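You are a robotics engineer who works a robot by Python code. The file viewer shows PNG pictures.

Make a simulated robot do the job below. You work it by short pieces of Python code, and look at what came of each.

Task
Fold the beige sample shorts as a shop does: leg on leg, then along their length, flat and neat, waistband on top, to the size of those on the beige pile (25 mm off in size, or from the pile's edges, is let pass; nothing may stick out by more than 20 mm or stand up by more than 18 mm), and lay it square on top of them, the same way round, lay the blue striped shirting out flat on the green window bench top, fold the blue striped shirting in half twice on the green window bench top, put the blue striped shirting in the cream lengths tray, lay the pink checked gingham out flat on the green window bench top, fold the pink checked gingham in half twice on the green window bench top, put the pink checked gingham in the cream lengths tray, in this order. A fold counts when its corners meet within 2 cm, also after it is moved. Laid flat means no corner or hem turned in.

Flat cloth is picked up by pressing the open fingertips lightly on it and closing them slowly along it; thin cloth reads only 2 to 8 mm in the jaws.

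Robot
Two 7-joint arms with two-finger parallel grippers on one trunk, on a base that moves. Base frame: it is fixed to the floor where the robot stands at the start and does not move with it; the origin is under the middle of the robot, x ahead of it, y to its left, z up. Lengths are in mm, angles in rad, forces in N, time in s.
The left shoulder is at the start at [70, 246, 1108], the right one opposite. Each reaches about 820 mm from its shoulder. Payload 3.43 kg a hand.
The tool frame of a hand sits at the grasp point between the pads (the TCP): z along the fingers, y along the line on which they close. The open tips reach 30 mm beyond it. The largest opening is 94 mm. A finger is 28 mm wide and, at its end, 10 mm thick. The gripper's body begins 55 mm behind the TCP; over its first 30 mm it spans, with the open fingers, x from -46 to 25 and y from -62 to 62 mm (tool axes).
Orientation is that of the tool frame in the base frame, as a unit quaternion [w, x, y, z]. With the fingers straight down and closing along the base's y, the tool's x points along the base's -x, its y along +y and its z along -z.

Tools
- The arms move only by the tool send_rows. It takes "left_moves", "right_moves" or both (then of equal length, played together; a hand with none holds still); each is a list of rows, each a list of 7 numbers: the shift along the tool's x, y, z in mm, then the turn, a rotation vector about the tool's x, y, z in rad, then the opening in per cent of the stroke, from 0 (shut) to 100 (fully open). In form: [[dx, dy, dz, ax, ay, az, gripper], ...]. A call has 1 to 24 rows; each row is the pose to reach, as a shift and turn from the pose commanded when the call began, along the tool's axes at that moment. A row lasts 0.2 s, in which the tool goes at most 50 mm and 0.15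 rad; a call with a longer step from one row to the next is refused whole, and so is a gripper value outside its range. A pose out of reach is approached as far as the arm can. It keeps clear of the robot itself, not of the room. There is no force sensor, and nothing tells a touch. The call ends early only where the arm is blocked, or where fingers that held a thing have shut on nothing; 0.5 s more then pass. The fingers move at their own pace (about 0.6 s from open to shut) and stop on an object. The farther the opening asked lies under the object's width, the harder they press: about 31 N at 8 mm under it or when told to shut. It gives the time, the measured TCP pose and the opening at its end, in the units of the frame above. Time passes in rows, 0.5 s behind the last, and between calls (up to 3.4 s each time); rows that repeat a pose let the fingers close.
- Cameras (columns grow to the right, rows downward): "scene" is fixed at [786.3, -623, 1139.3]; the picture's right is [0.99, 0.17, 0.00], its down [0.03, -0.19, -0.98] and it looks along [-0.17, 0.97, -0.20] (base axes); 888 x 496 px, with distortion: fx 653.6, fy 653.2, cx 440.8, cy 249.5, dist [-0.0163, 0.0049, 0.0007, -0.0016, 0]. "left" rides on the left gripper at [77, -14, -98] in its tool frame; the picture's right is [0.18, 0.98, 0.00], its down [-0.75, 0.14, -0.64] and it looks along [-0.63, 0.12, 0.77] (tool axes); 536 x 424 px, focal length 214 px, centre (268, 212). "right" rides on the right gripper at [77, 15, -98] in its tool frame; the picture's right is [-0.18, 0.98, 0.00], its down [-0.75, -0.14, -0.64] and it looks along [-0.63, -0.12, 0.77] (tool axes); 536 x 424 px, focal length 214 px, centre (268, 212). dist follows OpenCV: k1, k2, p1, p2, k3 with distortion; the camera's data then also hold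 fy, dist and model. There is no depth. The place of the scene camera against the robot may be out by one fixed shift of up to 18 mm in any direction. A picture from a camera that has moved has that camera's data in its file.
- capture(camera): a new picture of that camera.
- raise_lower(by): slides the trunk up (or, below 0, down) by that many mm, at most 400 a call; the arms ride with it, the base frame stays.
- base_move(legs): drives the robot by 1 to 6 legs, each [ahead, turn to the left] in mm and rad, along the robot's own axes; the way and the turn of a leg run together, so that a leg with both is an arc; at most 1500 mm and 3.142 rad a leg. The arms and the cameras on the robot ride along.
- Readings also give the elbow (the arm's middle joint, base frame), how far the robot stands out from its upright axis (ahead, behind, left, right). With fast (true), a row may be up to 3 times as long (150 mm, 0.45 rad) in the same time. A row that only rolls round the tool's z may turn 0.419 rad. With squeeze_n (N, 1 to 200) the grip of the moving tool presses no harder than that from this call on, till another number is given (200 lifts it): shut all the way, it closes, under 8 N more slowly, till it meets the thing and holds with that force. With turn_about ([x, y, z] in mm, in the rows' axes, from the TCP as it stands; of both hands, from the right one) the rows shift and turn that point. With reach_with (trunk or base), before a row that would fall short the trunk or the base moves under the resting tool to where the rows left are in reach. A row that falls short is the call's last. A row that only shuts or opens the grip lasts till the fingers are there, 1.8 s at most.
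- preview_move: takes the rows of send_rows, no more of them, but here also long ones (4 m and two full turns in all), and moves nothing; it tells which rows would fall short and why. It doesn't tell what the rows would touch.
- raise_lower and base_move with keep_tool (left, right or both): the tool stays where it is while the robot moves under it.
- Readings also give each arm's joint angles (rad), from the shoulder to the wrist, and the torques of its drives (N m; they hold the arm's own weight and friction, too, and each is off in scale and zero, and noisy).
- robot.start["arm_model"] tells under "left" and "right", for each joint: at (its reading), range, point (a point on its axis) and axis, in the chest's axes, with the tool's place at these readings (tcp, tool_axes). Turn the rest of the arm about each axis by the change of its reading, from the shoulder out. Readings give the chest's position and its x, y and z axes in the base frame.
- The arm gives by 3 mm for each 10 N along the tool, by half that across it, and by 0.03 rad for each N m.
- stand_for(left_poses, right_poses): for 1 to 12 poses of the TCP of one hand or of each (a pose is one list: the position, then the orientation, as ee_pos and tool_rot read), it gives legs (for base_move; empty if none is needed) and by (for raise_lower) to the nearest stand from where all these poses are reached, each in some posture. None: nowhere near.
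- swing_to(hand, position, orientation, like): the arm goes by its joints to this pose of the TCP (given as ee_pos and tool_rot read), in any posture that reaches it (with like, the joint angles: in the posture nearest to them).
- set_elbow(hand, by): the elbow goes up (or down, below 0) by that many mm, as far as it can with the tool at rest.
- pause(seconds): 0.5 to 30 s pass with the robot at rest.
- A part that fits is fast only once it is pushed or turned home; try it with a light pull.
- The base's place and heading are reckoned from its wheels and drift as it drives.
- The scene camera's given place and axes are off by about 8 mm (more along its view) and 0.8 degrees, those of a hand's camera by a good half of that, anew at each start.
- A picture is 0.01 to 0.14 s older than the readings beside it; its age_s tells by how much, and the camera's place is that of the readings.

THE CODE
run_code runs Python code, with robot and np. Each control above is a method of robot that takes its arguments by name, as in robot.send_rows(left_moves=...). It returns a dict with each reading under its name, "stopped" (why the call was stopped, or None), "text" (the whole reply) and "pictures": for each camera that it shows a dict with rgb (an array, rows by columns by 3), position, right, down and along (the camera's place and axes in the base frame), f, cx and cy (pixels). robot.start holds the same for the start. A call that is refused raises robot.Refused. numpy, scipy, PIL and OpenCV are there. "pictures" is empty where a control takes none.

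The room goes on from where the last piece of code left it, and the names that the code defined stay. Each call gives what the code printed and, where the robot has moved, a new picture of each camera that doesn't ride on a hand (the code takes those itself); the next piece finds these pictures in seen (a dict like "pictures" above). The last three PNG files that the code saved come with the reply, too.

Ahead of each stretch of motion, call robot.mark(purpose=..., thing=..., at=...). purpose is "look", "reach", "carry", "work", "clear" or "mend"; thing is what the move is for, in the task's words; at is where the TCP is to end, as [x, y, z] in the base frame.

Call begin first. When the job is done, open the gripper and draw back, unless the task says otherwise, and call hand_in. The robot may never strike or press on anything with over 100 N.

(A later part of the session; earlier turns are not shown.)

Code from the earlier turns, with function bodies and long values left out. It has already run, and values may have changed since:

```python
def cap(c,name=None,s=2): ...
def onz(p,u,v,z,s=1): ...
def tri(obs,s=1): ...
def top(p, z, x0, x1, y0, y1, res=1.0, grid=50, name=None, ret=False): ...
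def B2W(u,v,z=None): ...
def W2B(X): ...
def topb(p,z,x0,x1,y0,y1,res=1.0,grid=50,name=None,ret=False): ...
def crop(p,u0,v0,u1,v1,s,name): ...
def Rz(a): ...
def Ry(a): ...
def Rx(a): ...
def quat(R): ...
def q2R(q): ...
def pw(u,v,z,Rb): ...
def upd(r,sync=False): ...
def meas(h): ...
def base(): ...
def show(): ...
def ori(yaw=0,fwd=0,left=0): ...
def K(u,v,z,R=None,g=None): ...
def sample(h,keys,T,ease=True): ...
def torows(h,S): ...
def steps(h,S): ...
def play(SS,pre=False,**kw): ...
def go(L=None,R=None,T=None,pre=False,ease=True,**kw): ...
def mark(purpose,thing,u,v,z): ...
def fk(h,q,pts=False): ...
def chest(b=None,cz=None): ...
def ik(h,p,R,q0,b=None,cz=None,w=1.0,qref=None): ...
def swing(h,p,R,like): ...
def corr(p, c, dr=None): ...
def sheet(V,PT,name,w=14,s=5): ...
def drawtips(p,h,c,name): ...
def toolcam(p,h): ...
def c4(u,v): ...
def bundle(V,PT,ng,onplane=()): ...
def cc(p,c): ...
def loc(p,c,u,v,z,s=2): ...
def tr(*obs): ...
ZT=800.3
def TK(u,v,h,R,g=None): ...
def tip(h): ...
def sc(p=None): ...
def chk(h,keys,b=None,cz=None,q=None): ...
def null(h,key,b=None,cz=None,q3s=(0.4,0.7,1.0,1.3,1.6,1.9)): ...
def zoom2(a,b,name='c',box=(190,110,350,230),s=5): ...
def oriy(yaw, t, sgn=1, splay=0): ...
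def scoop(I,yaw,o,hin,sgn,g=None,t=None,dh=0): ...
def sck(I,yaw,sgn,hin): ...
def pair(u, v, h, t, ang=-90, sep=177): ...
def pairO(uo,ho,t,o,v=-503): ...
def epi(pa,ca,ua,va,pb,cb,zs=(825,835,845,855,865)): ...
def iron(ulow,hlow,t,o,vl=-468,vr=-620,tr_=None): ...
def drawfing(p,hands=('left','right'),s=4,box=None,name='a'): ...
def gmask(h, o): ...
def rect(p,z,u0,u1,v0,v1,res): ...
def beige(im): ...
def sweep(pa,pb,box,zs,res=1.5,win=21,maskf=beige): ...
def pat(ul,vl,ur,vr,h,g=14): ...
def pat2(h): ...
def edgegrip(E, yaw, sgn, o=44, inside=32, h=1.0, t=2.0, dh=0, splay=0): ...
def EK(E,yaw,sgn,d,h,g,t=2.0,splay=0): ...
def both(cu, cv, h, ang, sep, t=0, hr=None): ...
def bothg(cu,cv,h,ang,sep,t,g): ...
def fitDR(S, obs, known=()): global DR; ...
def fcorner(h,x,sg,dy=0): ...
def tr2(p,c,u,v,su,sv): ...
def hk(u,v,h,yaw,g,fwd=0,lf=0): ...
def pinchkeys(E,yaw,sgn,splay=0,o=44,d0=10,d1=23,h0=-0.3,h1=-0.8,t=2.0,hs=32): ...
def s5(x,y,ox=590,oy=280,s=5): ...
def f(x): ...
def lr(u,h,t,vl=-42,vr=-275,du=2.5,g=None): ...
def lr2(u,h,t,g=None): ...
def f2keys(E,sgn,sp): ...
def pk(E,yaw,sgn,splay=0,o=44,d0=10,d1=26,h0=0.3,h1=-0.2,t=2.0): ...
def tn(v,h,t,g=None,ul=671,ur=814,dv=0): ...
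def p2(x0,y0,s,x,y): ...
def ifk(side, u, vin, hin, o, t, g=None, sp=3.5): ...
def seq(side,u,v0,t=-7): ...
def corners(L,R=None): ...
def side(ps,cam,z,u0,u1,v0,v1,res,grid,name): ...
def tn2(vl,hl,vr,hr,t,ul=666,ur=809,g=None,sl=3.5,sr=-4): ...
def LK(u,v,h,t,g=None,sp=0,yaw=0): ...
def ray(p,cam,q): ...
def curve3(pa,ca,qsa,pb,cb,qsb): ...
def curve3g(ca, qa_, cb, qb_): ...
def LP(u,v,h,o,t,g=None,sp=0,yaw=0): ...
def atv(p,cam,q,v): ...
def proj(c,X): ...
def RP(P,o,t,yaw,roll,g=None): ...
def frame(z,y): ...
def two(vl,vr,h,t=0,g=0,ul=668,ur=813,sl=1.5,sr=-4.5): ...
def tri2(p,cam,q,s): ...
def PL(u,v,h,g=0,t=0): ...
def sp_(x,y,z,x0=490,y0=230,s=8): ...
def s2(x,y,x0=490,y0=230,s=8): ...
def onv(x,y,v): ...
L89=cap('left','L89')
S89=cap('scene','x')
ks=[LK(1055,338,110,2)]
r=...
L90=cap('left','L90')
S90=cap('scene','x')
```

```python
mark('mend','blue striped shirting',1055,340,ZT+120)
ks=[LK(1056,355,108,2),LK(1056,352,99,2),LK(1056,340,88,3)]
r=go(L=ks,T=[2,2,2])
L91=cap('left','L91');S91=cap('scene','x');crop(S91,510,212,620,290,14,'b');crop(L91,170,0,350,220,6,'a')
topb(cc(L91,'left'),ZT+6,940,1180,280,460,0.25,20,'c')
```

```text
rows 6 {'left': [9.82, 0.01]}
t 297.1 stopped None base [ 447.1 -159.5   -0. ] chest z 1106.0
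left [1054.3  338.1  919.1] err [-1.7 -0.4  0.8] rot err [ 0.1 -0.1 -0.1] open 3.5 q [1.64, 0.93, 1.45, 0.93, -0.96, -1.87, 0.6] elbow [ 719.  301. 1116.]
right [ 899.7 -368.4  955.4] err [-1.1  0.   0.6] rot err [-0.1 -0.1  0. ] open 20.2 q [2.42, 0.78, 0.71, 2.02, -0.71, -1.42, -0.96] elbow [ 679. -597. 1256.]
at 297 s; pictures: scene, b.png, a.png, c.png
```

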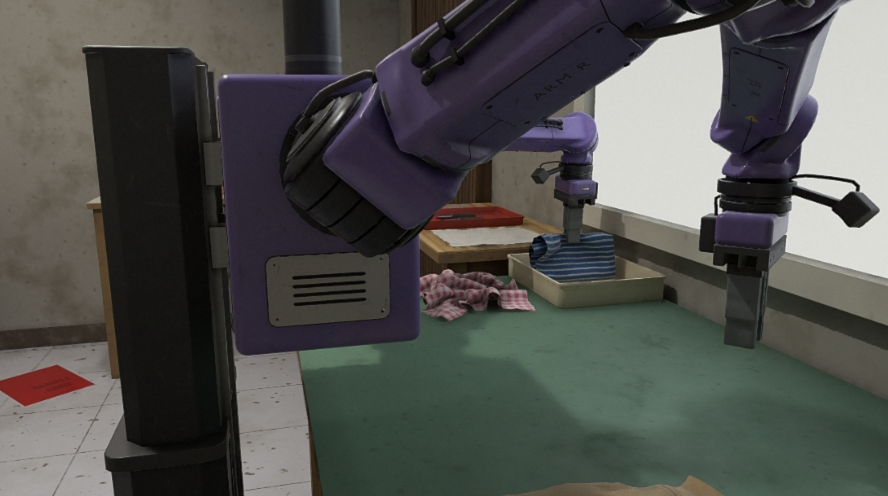

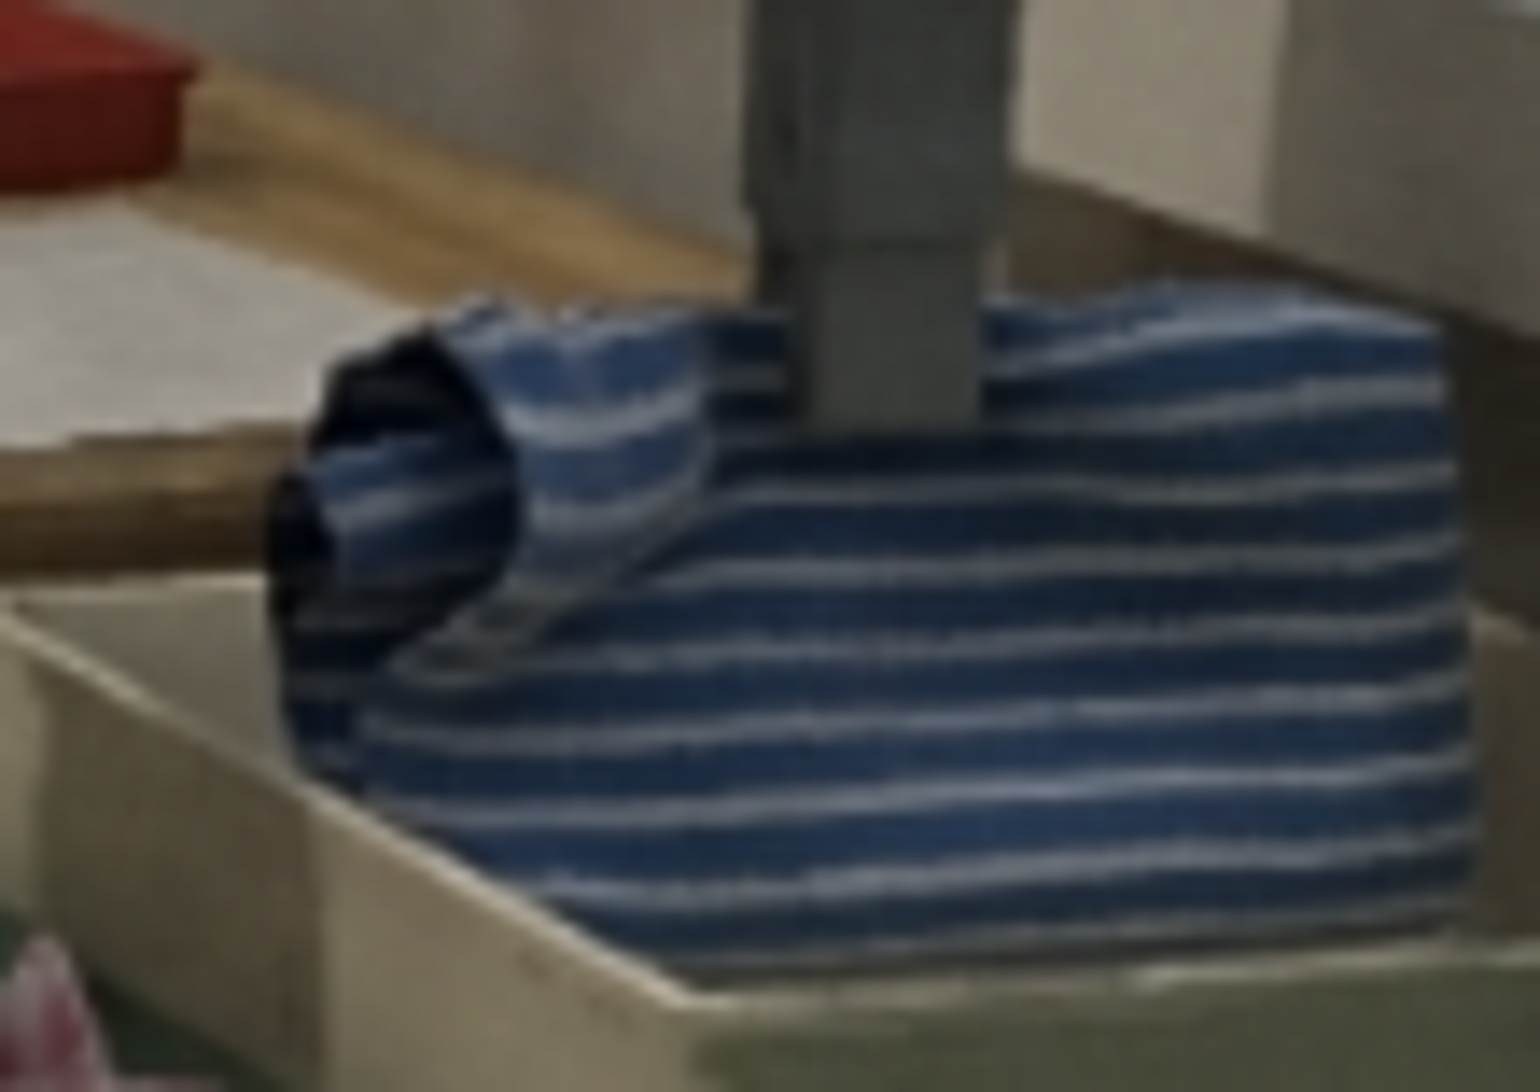

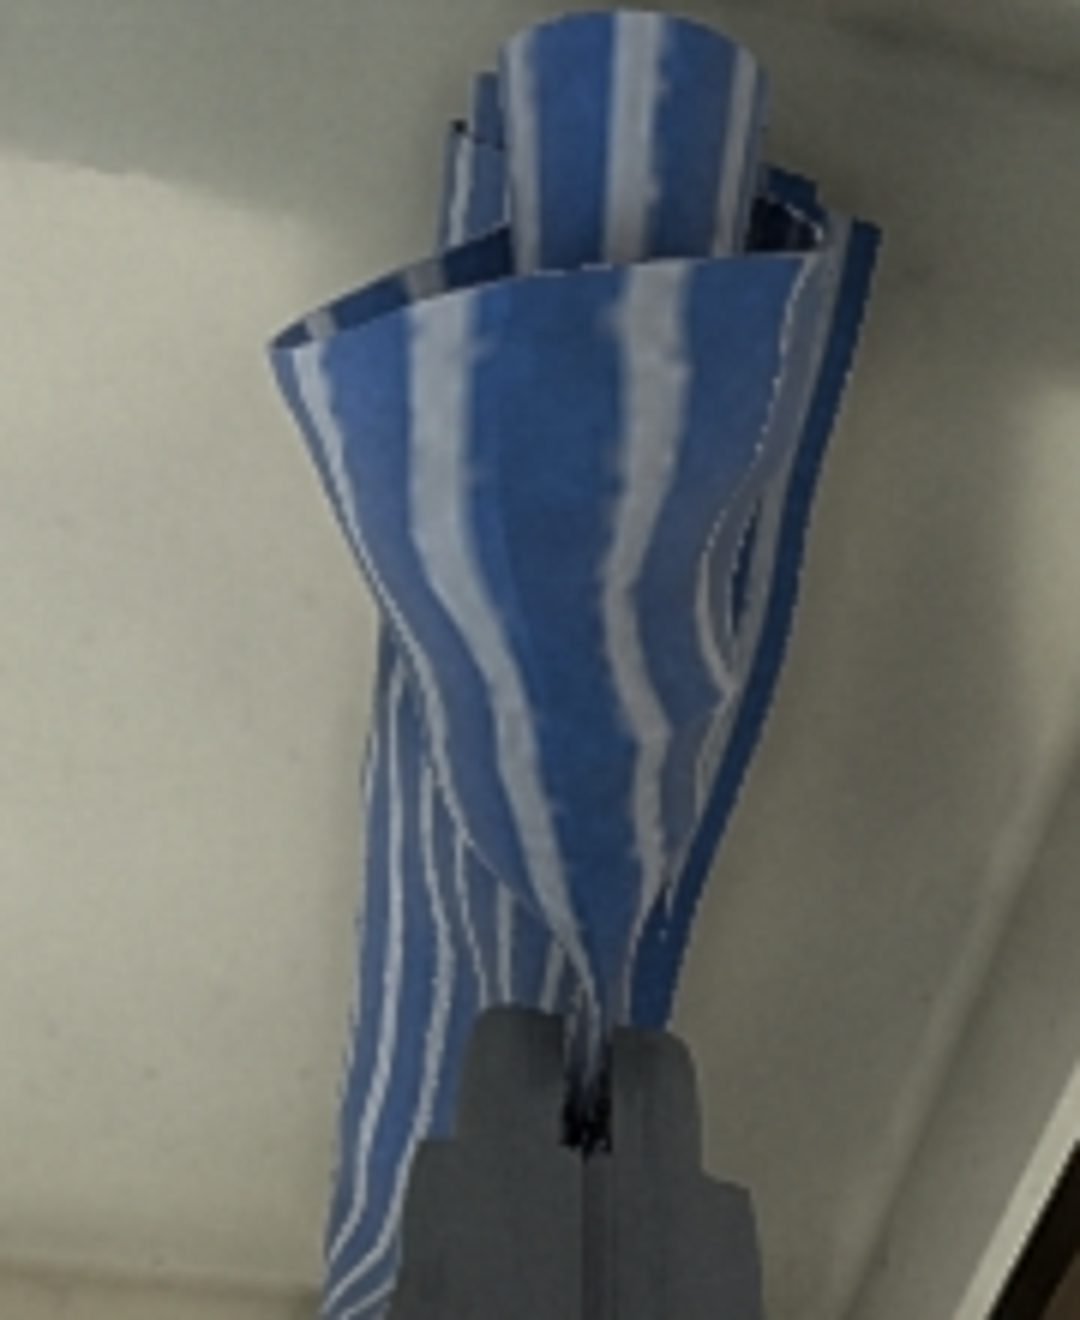

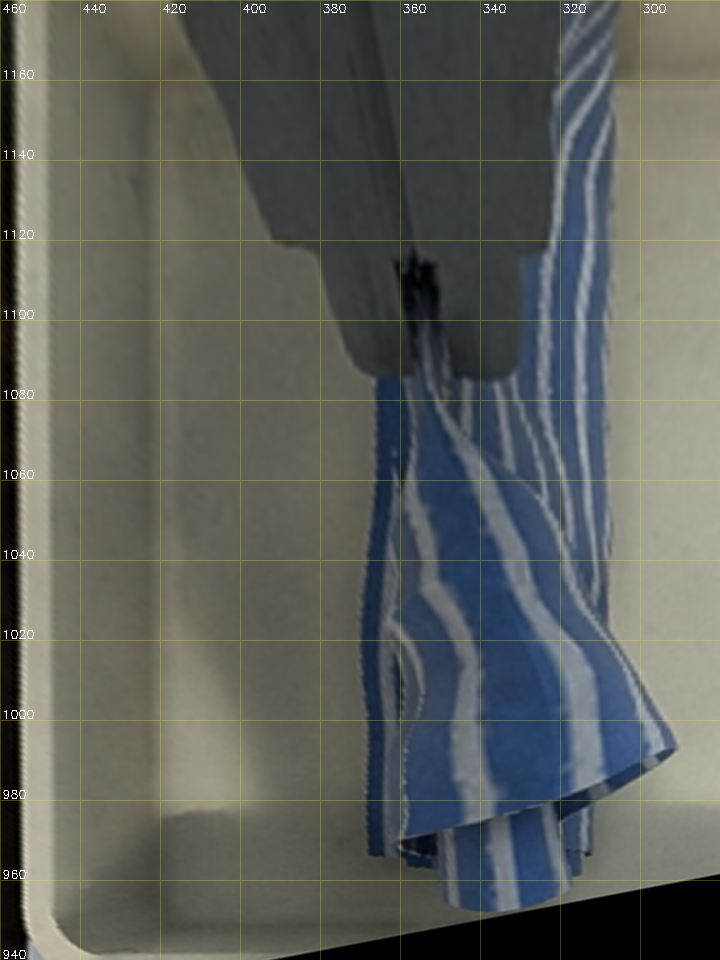

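```python
mark('mend','blue striped shirting',1056,300,ZT+90)
ks=[LK(1056,305,62,5)]
r=go(L=ks,T=[3])
L92=cap('left','L92');S92=cap('scene','x');crop(S92,510,212,630,290,13,'b');crop(L92,190,0,390,220,6,'a')
topb(cc(L92,'left'),ZT+6,940,1180,240,420,0.25,20,'c')
```

```text
rows 3 {'left': [18.124, 0.014]}
t 298.3 stopped None base [ 447.1 -159.5   -0. ] chest z 1106.2
left [1054.3  302.6  892.6] err [-1.7  0.2  0.4] rot err [ 0.1 -0.2 -0.1] open 3.5 q [1.59, 0.93, 1.46, 1.06, -1.03, -1.82, 0.71] elbow [ 719.  301. 1106.]
right [ 899.7 -368.3  955.4] err [-1.   0.1  0.6] rot err [-0.1 -0.1  0. ] open 20.2 q [2.42, 0.78, 0.71, 2.02, -0.71, -1.42, -0.96] elbow [ 679. -597. 1256.]
at 298 s; pictures: scene, b.png, a.png, c.png
```

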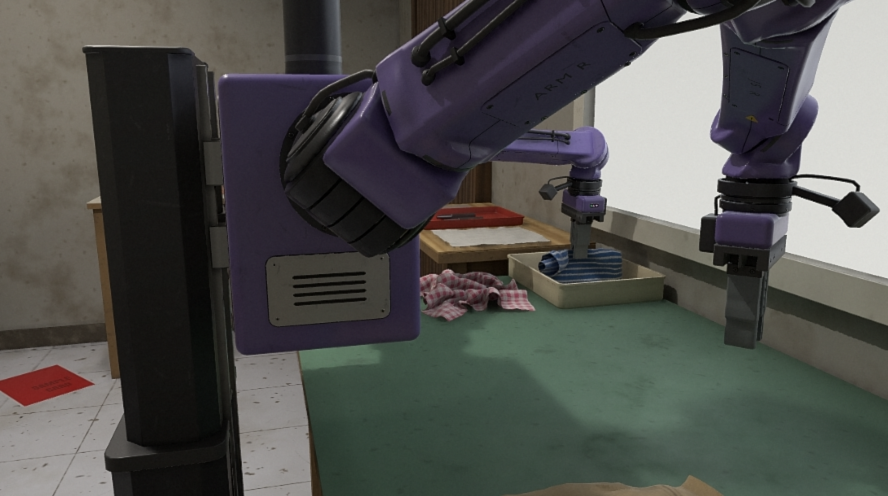

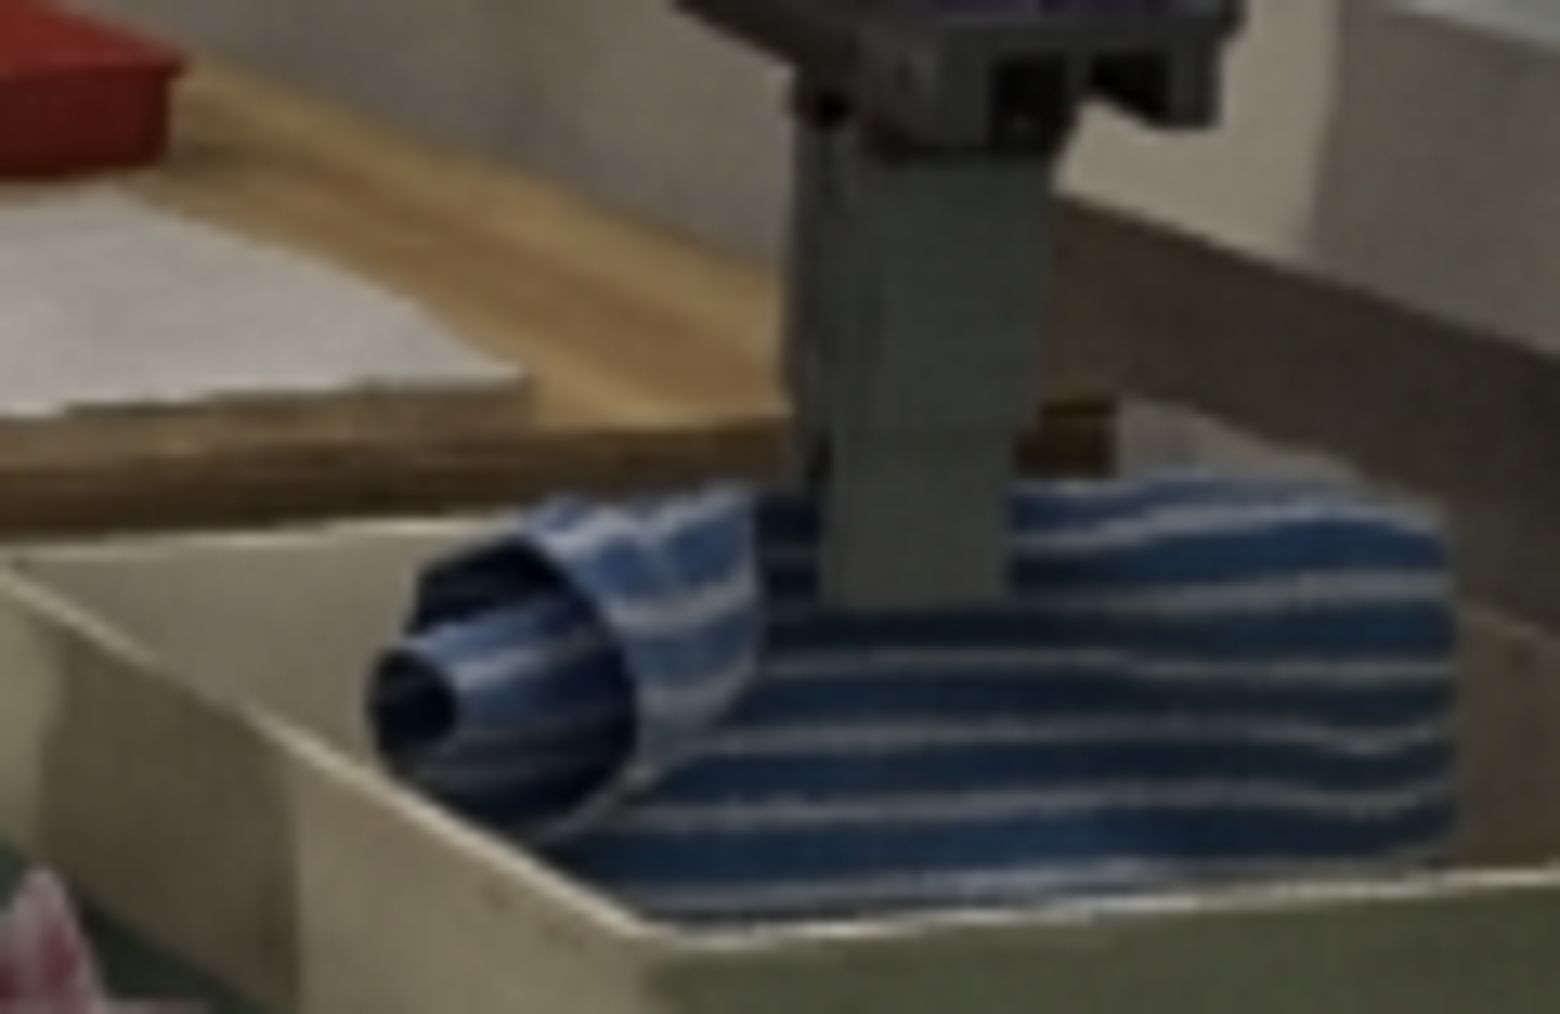

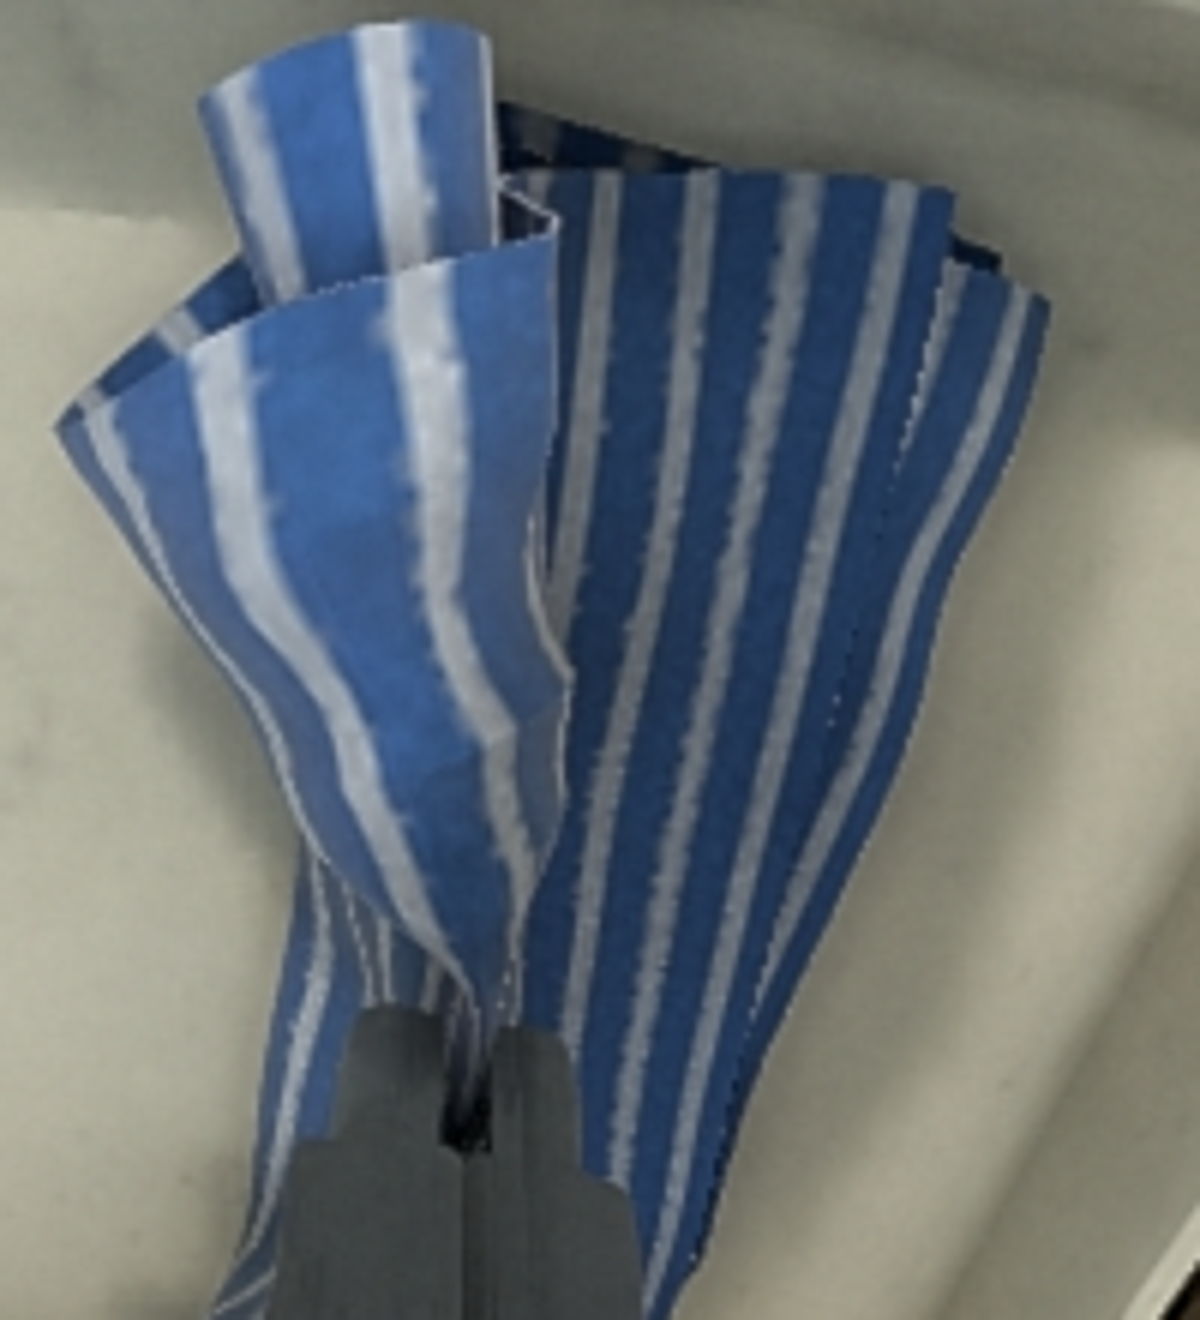

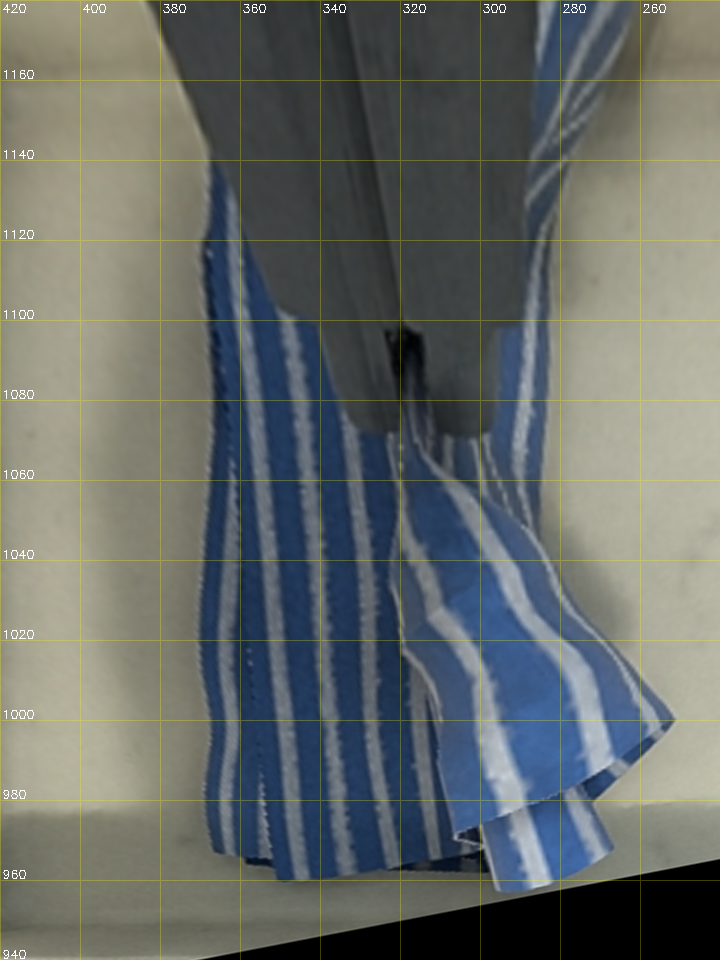

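```python
mark('mend','blue striped shirting',1056,358,ZT+149)
ks=[LK(1056,338,95,4),LK(1056,358,119,2)]
r=go(L=ks,T=[2,3])
L93=cap('left','L93');S93=cap('scene','x');crop(S93,510,205,630,290,13,'b');crop(L93,170,0,350,220,6,'a')
topb(cc(L93,'left'),ZT+6,940,1180,280,460,0.25,20,'c')
```

```text
rows 5 {'left': [23.755, 0.014]}
t 299.8 stopped None base [ 447.1 -159.5   -0. ] chest z 1106.2
left [1054.7  356.9  950.3] err [-1.3 -0.1  1. ] rot err [ 0.2 -0.   0. ] open 3.5 q [1.68, 0.9, 1.48, 0.83, -0.91, -1.96, 0.57] elbow [ 723.  296. 1126.]
right [ 899.7 -368.3  955.4] err [-1.   0.1  0.6] rot err [-0.1 -0.1  0. ] open 20.2 q [2.42, 0.78, 0.71, 2.02, -0.71, -1.42, -0.96] elbow [ 679. -597. 1256.]
at 300 s; pictures: scene, b.png, a.png, c.png
```

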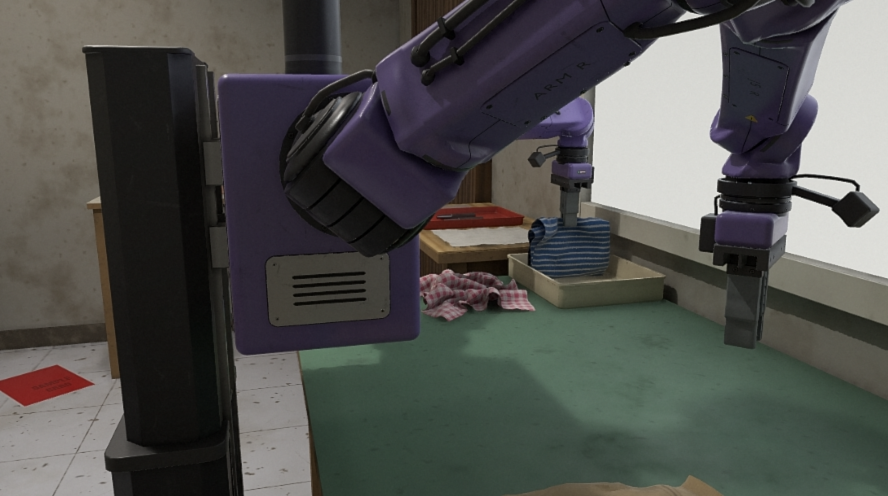

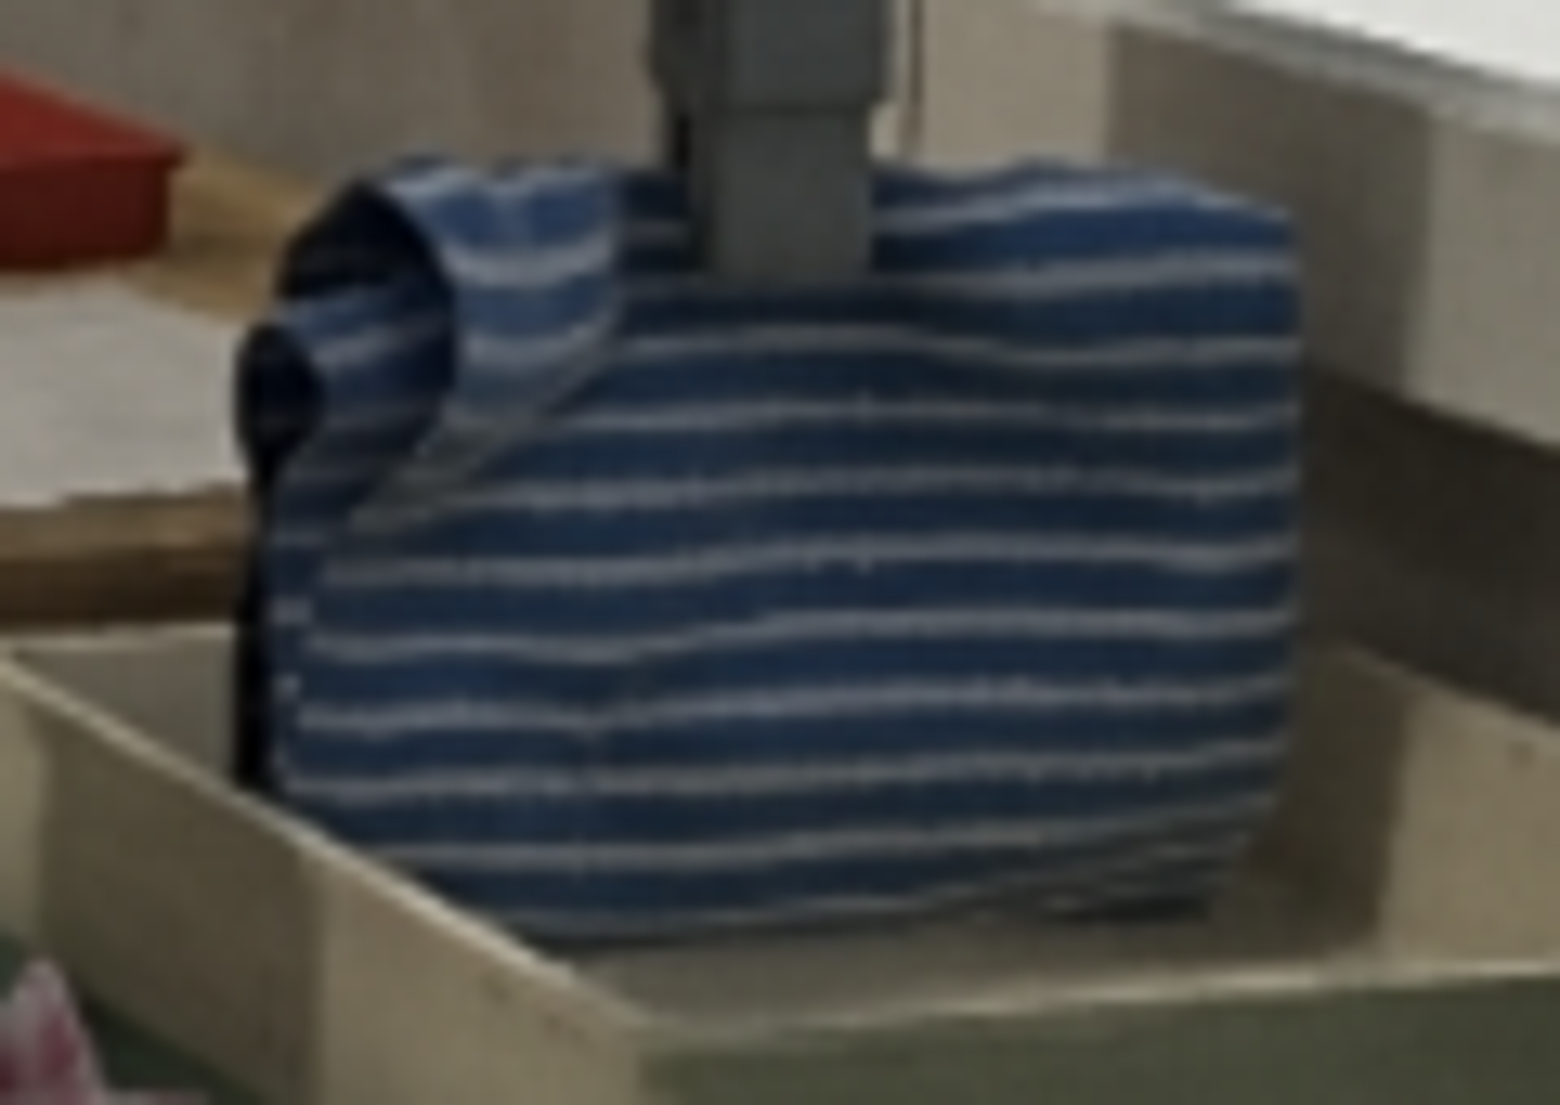

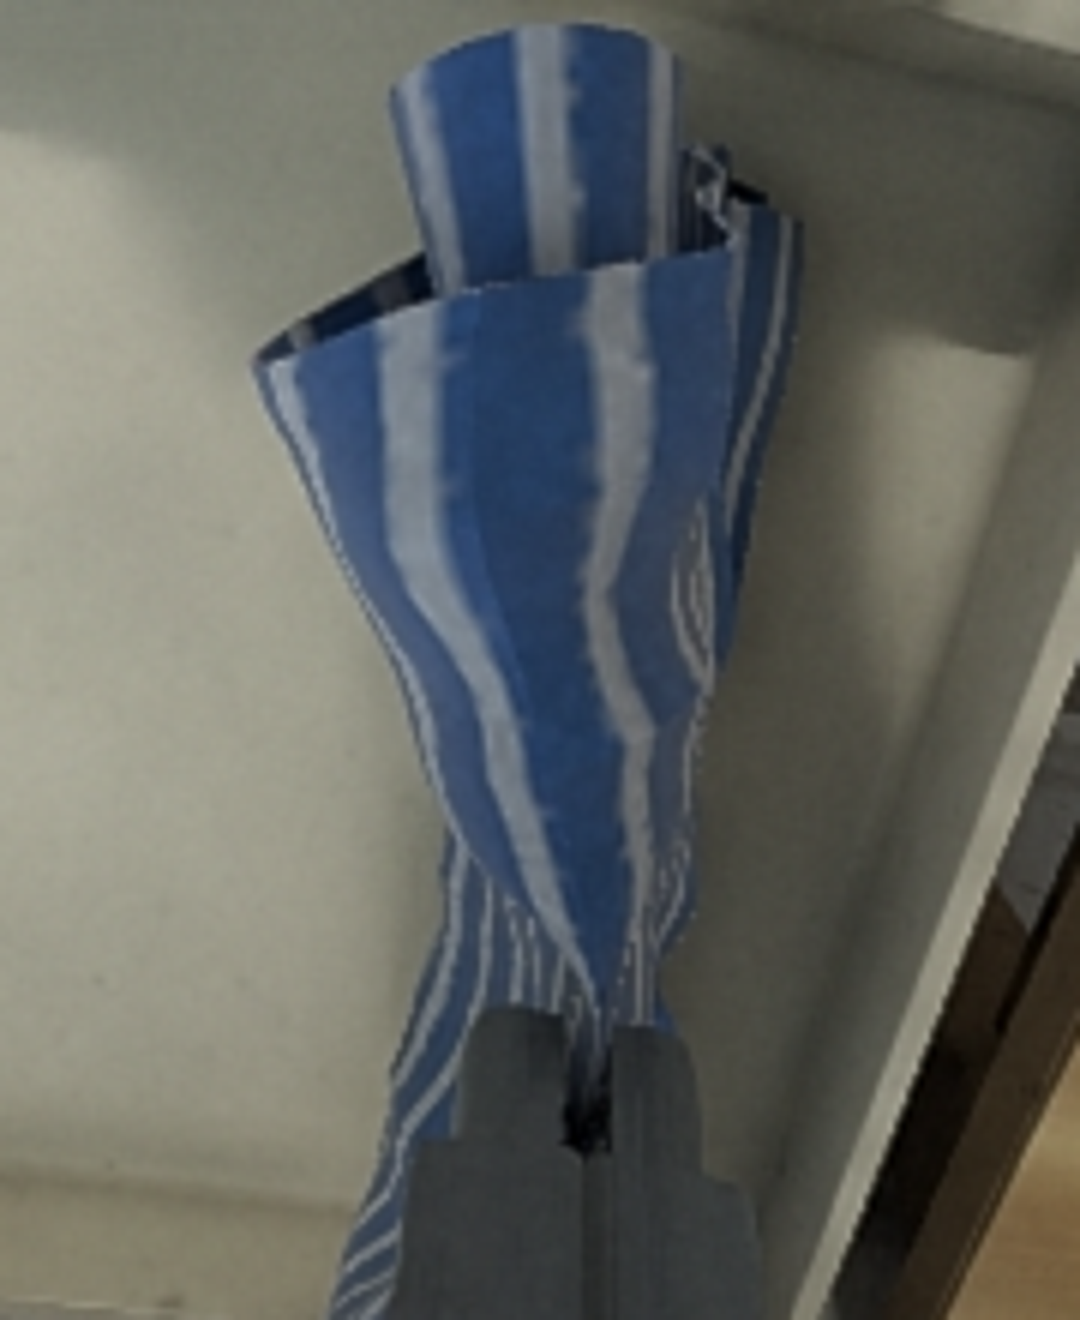

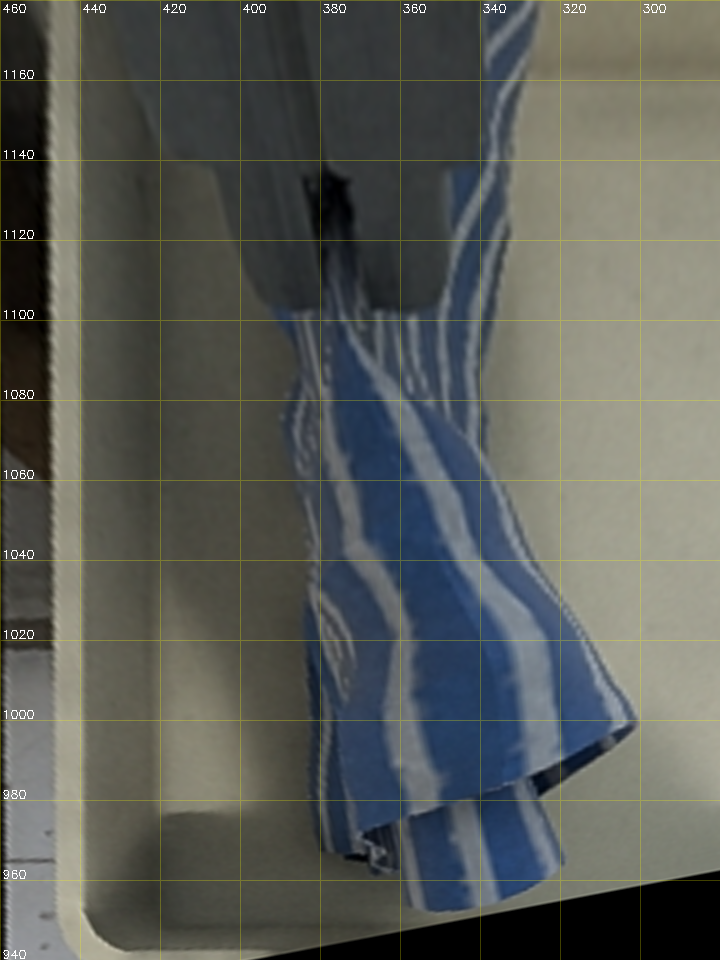

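```python
mark('mend','blue striped shirting',1056,370,ZT+144)
ks=[LK(1056,361,115,3),LK(1056,373,114,6)]
r=go(L=ks,T=[1,2])
L94=cap('left','L94');S94=cap('scene','x');crop(S94,510,205,630,290,13,'b');crop(L94,220,0,340,120,9,'a')
topb(cc(L94,'left'),ZT+6,940,1180,280,460,0.25,20,'c')
```

```text
rows 3 {'left': [5.557, 0.029]}
t 301.5 stopped None base [ 447.1 -159.5   -0. ] chest z 1106.2
left [1054.7  370.2  944.9] err [-1.3  0.3  0.8] rot err [ 0.1 -0.  -0.1] open 3.5 q [1.68, 0.9, 1.45, 0.83, -0.98, -1.93, 0.55] elbow [ 723.  296. 1125.]
right [ 899.7 -368.3  955.4] err [-1.   0.1  0.6] rot err [-0.1 -0.1  0. ] open 20.2 q [2.42, 0.78, 0.71, 2.02, -0.71, -1.42, -0.96] elbow [ 679. -597. 1256.]
at 302 s; pictures: scene, b.png, a.png, c.png
```

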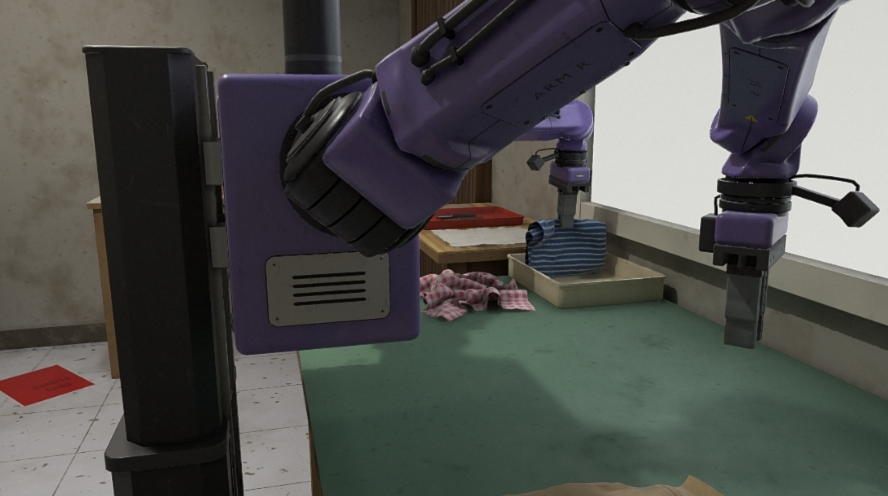

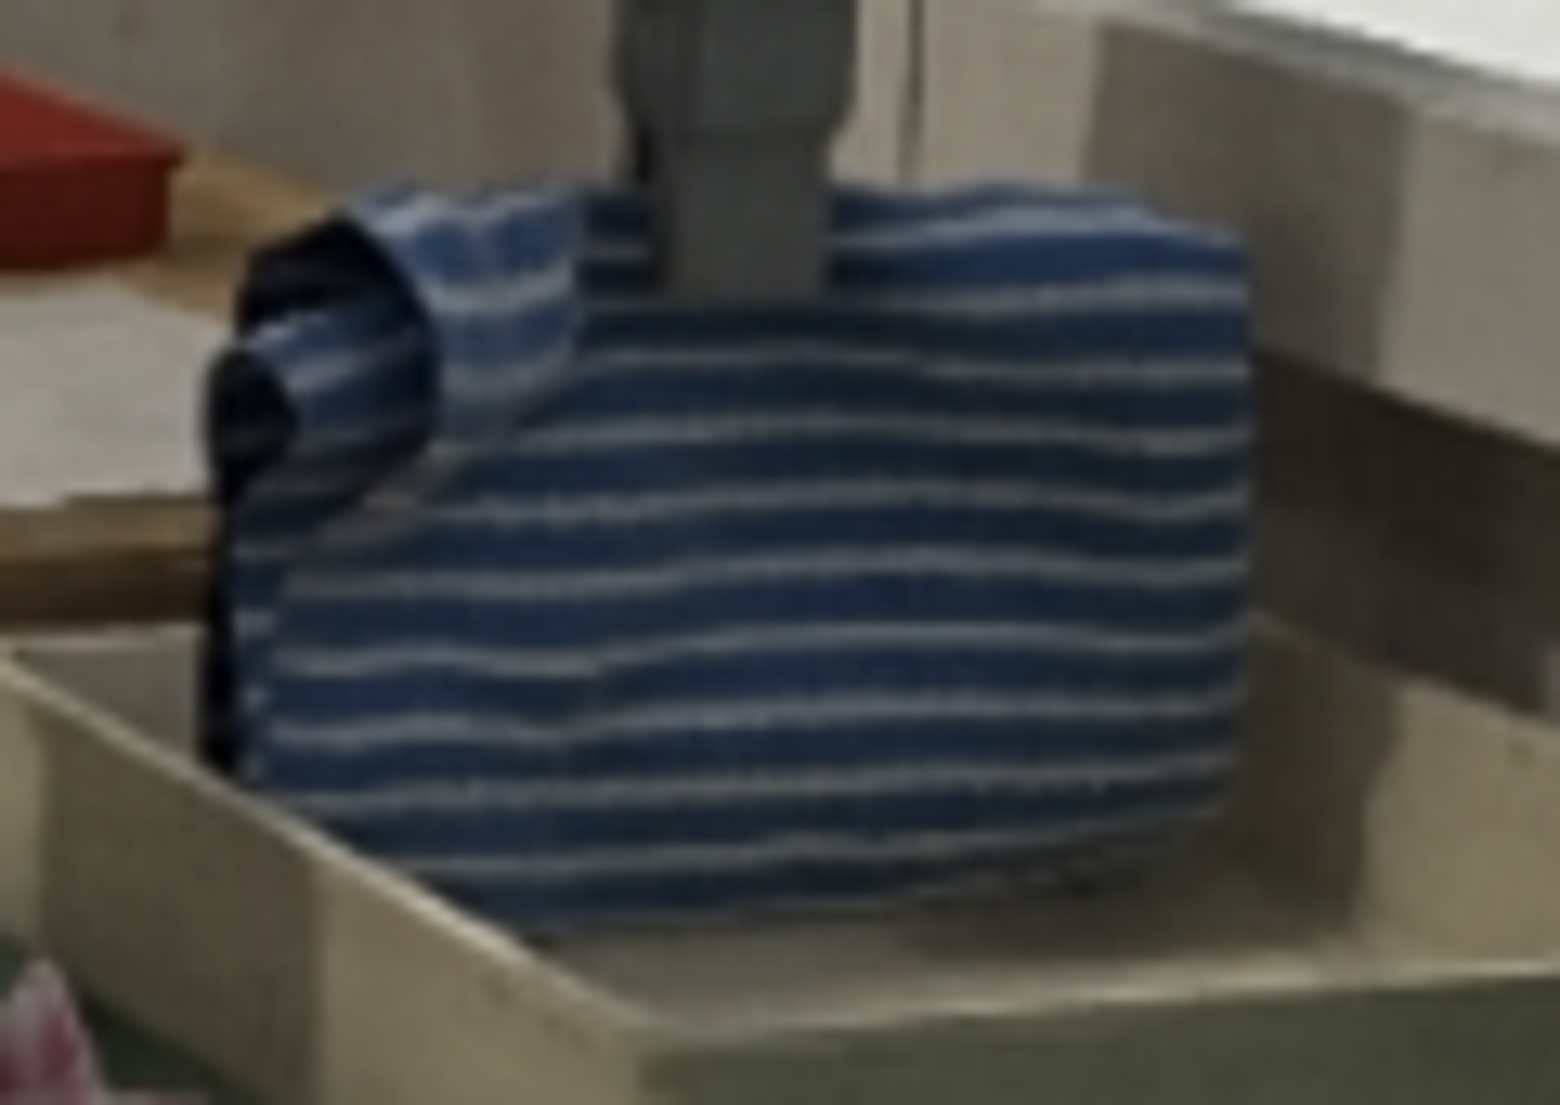

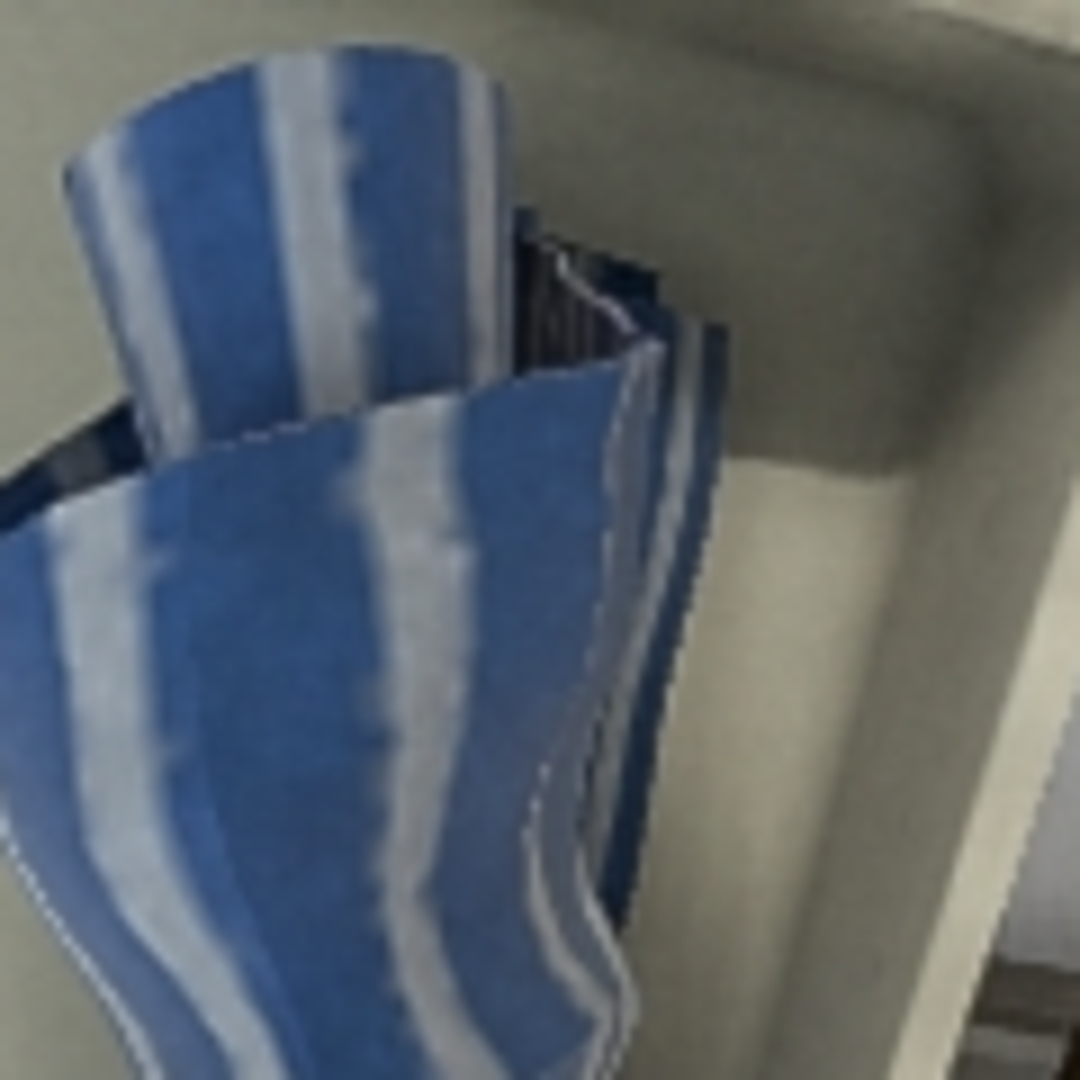

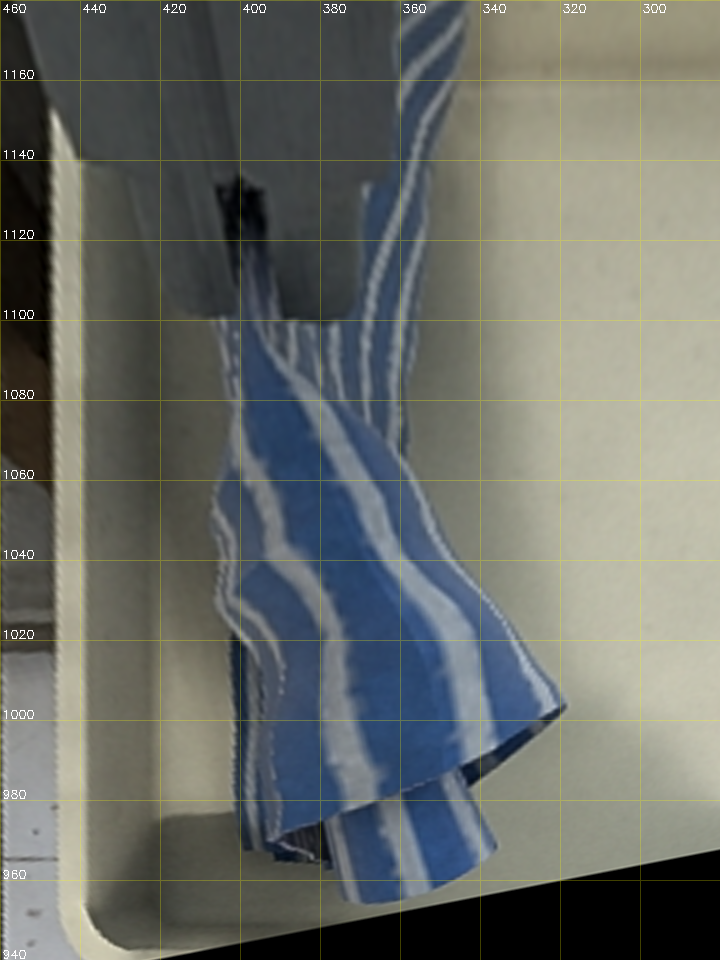

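```python
mark('mend','blue striped shirting',1056,404,ZT+146)
ks=[LK(1056,410,117,13)]
r=go(L=ks,T=[4],pre=True)
if 'short' not in r['text']: r=go(L=ks,T=[4])
L95=cap('left','L95');S95=cap('scene','x');crop(S95,500,205,620,290,13,'b');crop(L95,200,0,350,150,7,'a')
topb(cc(L95,'left'),ZT+6,940,1180,310,490,0.25,20,'c')
```

```text
rows 4 {'left': [10.147, 0.037]}
every row is in reach
rows 4 {'left': [10.147, 0.037]}
t 302.9 stopped None base [ 447.1 -159.5   -0. ] chest z 1103.6
left [1054.3  403.7  947.8] err [-1.7  0.5  1.3] rot err [-0.  -0.2 -0.1] open 3.5 q [1.68, 0.9, 1.44, 0.79, -1.11, -1.9, 0.5] elbow [ 725.  294. 1123.]
right [ 899.5 -368.2  955.6] err [-1.3  0.3  0.8] rot err [-0.1 -0.1  0. ] open 20.2 q [2.43, 0.79, 0.72, 2.02, -0.7, -1.42, -0.96] elbow [ 678. -596. 1254.]
at 303 s; pictures: scene, b.png, a.png, c.png
```

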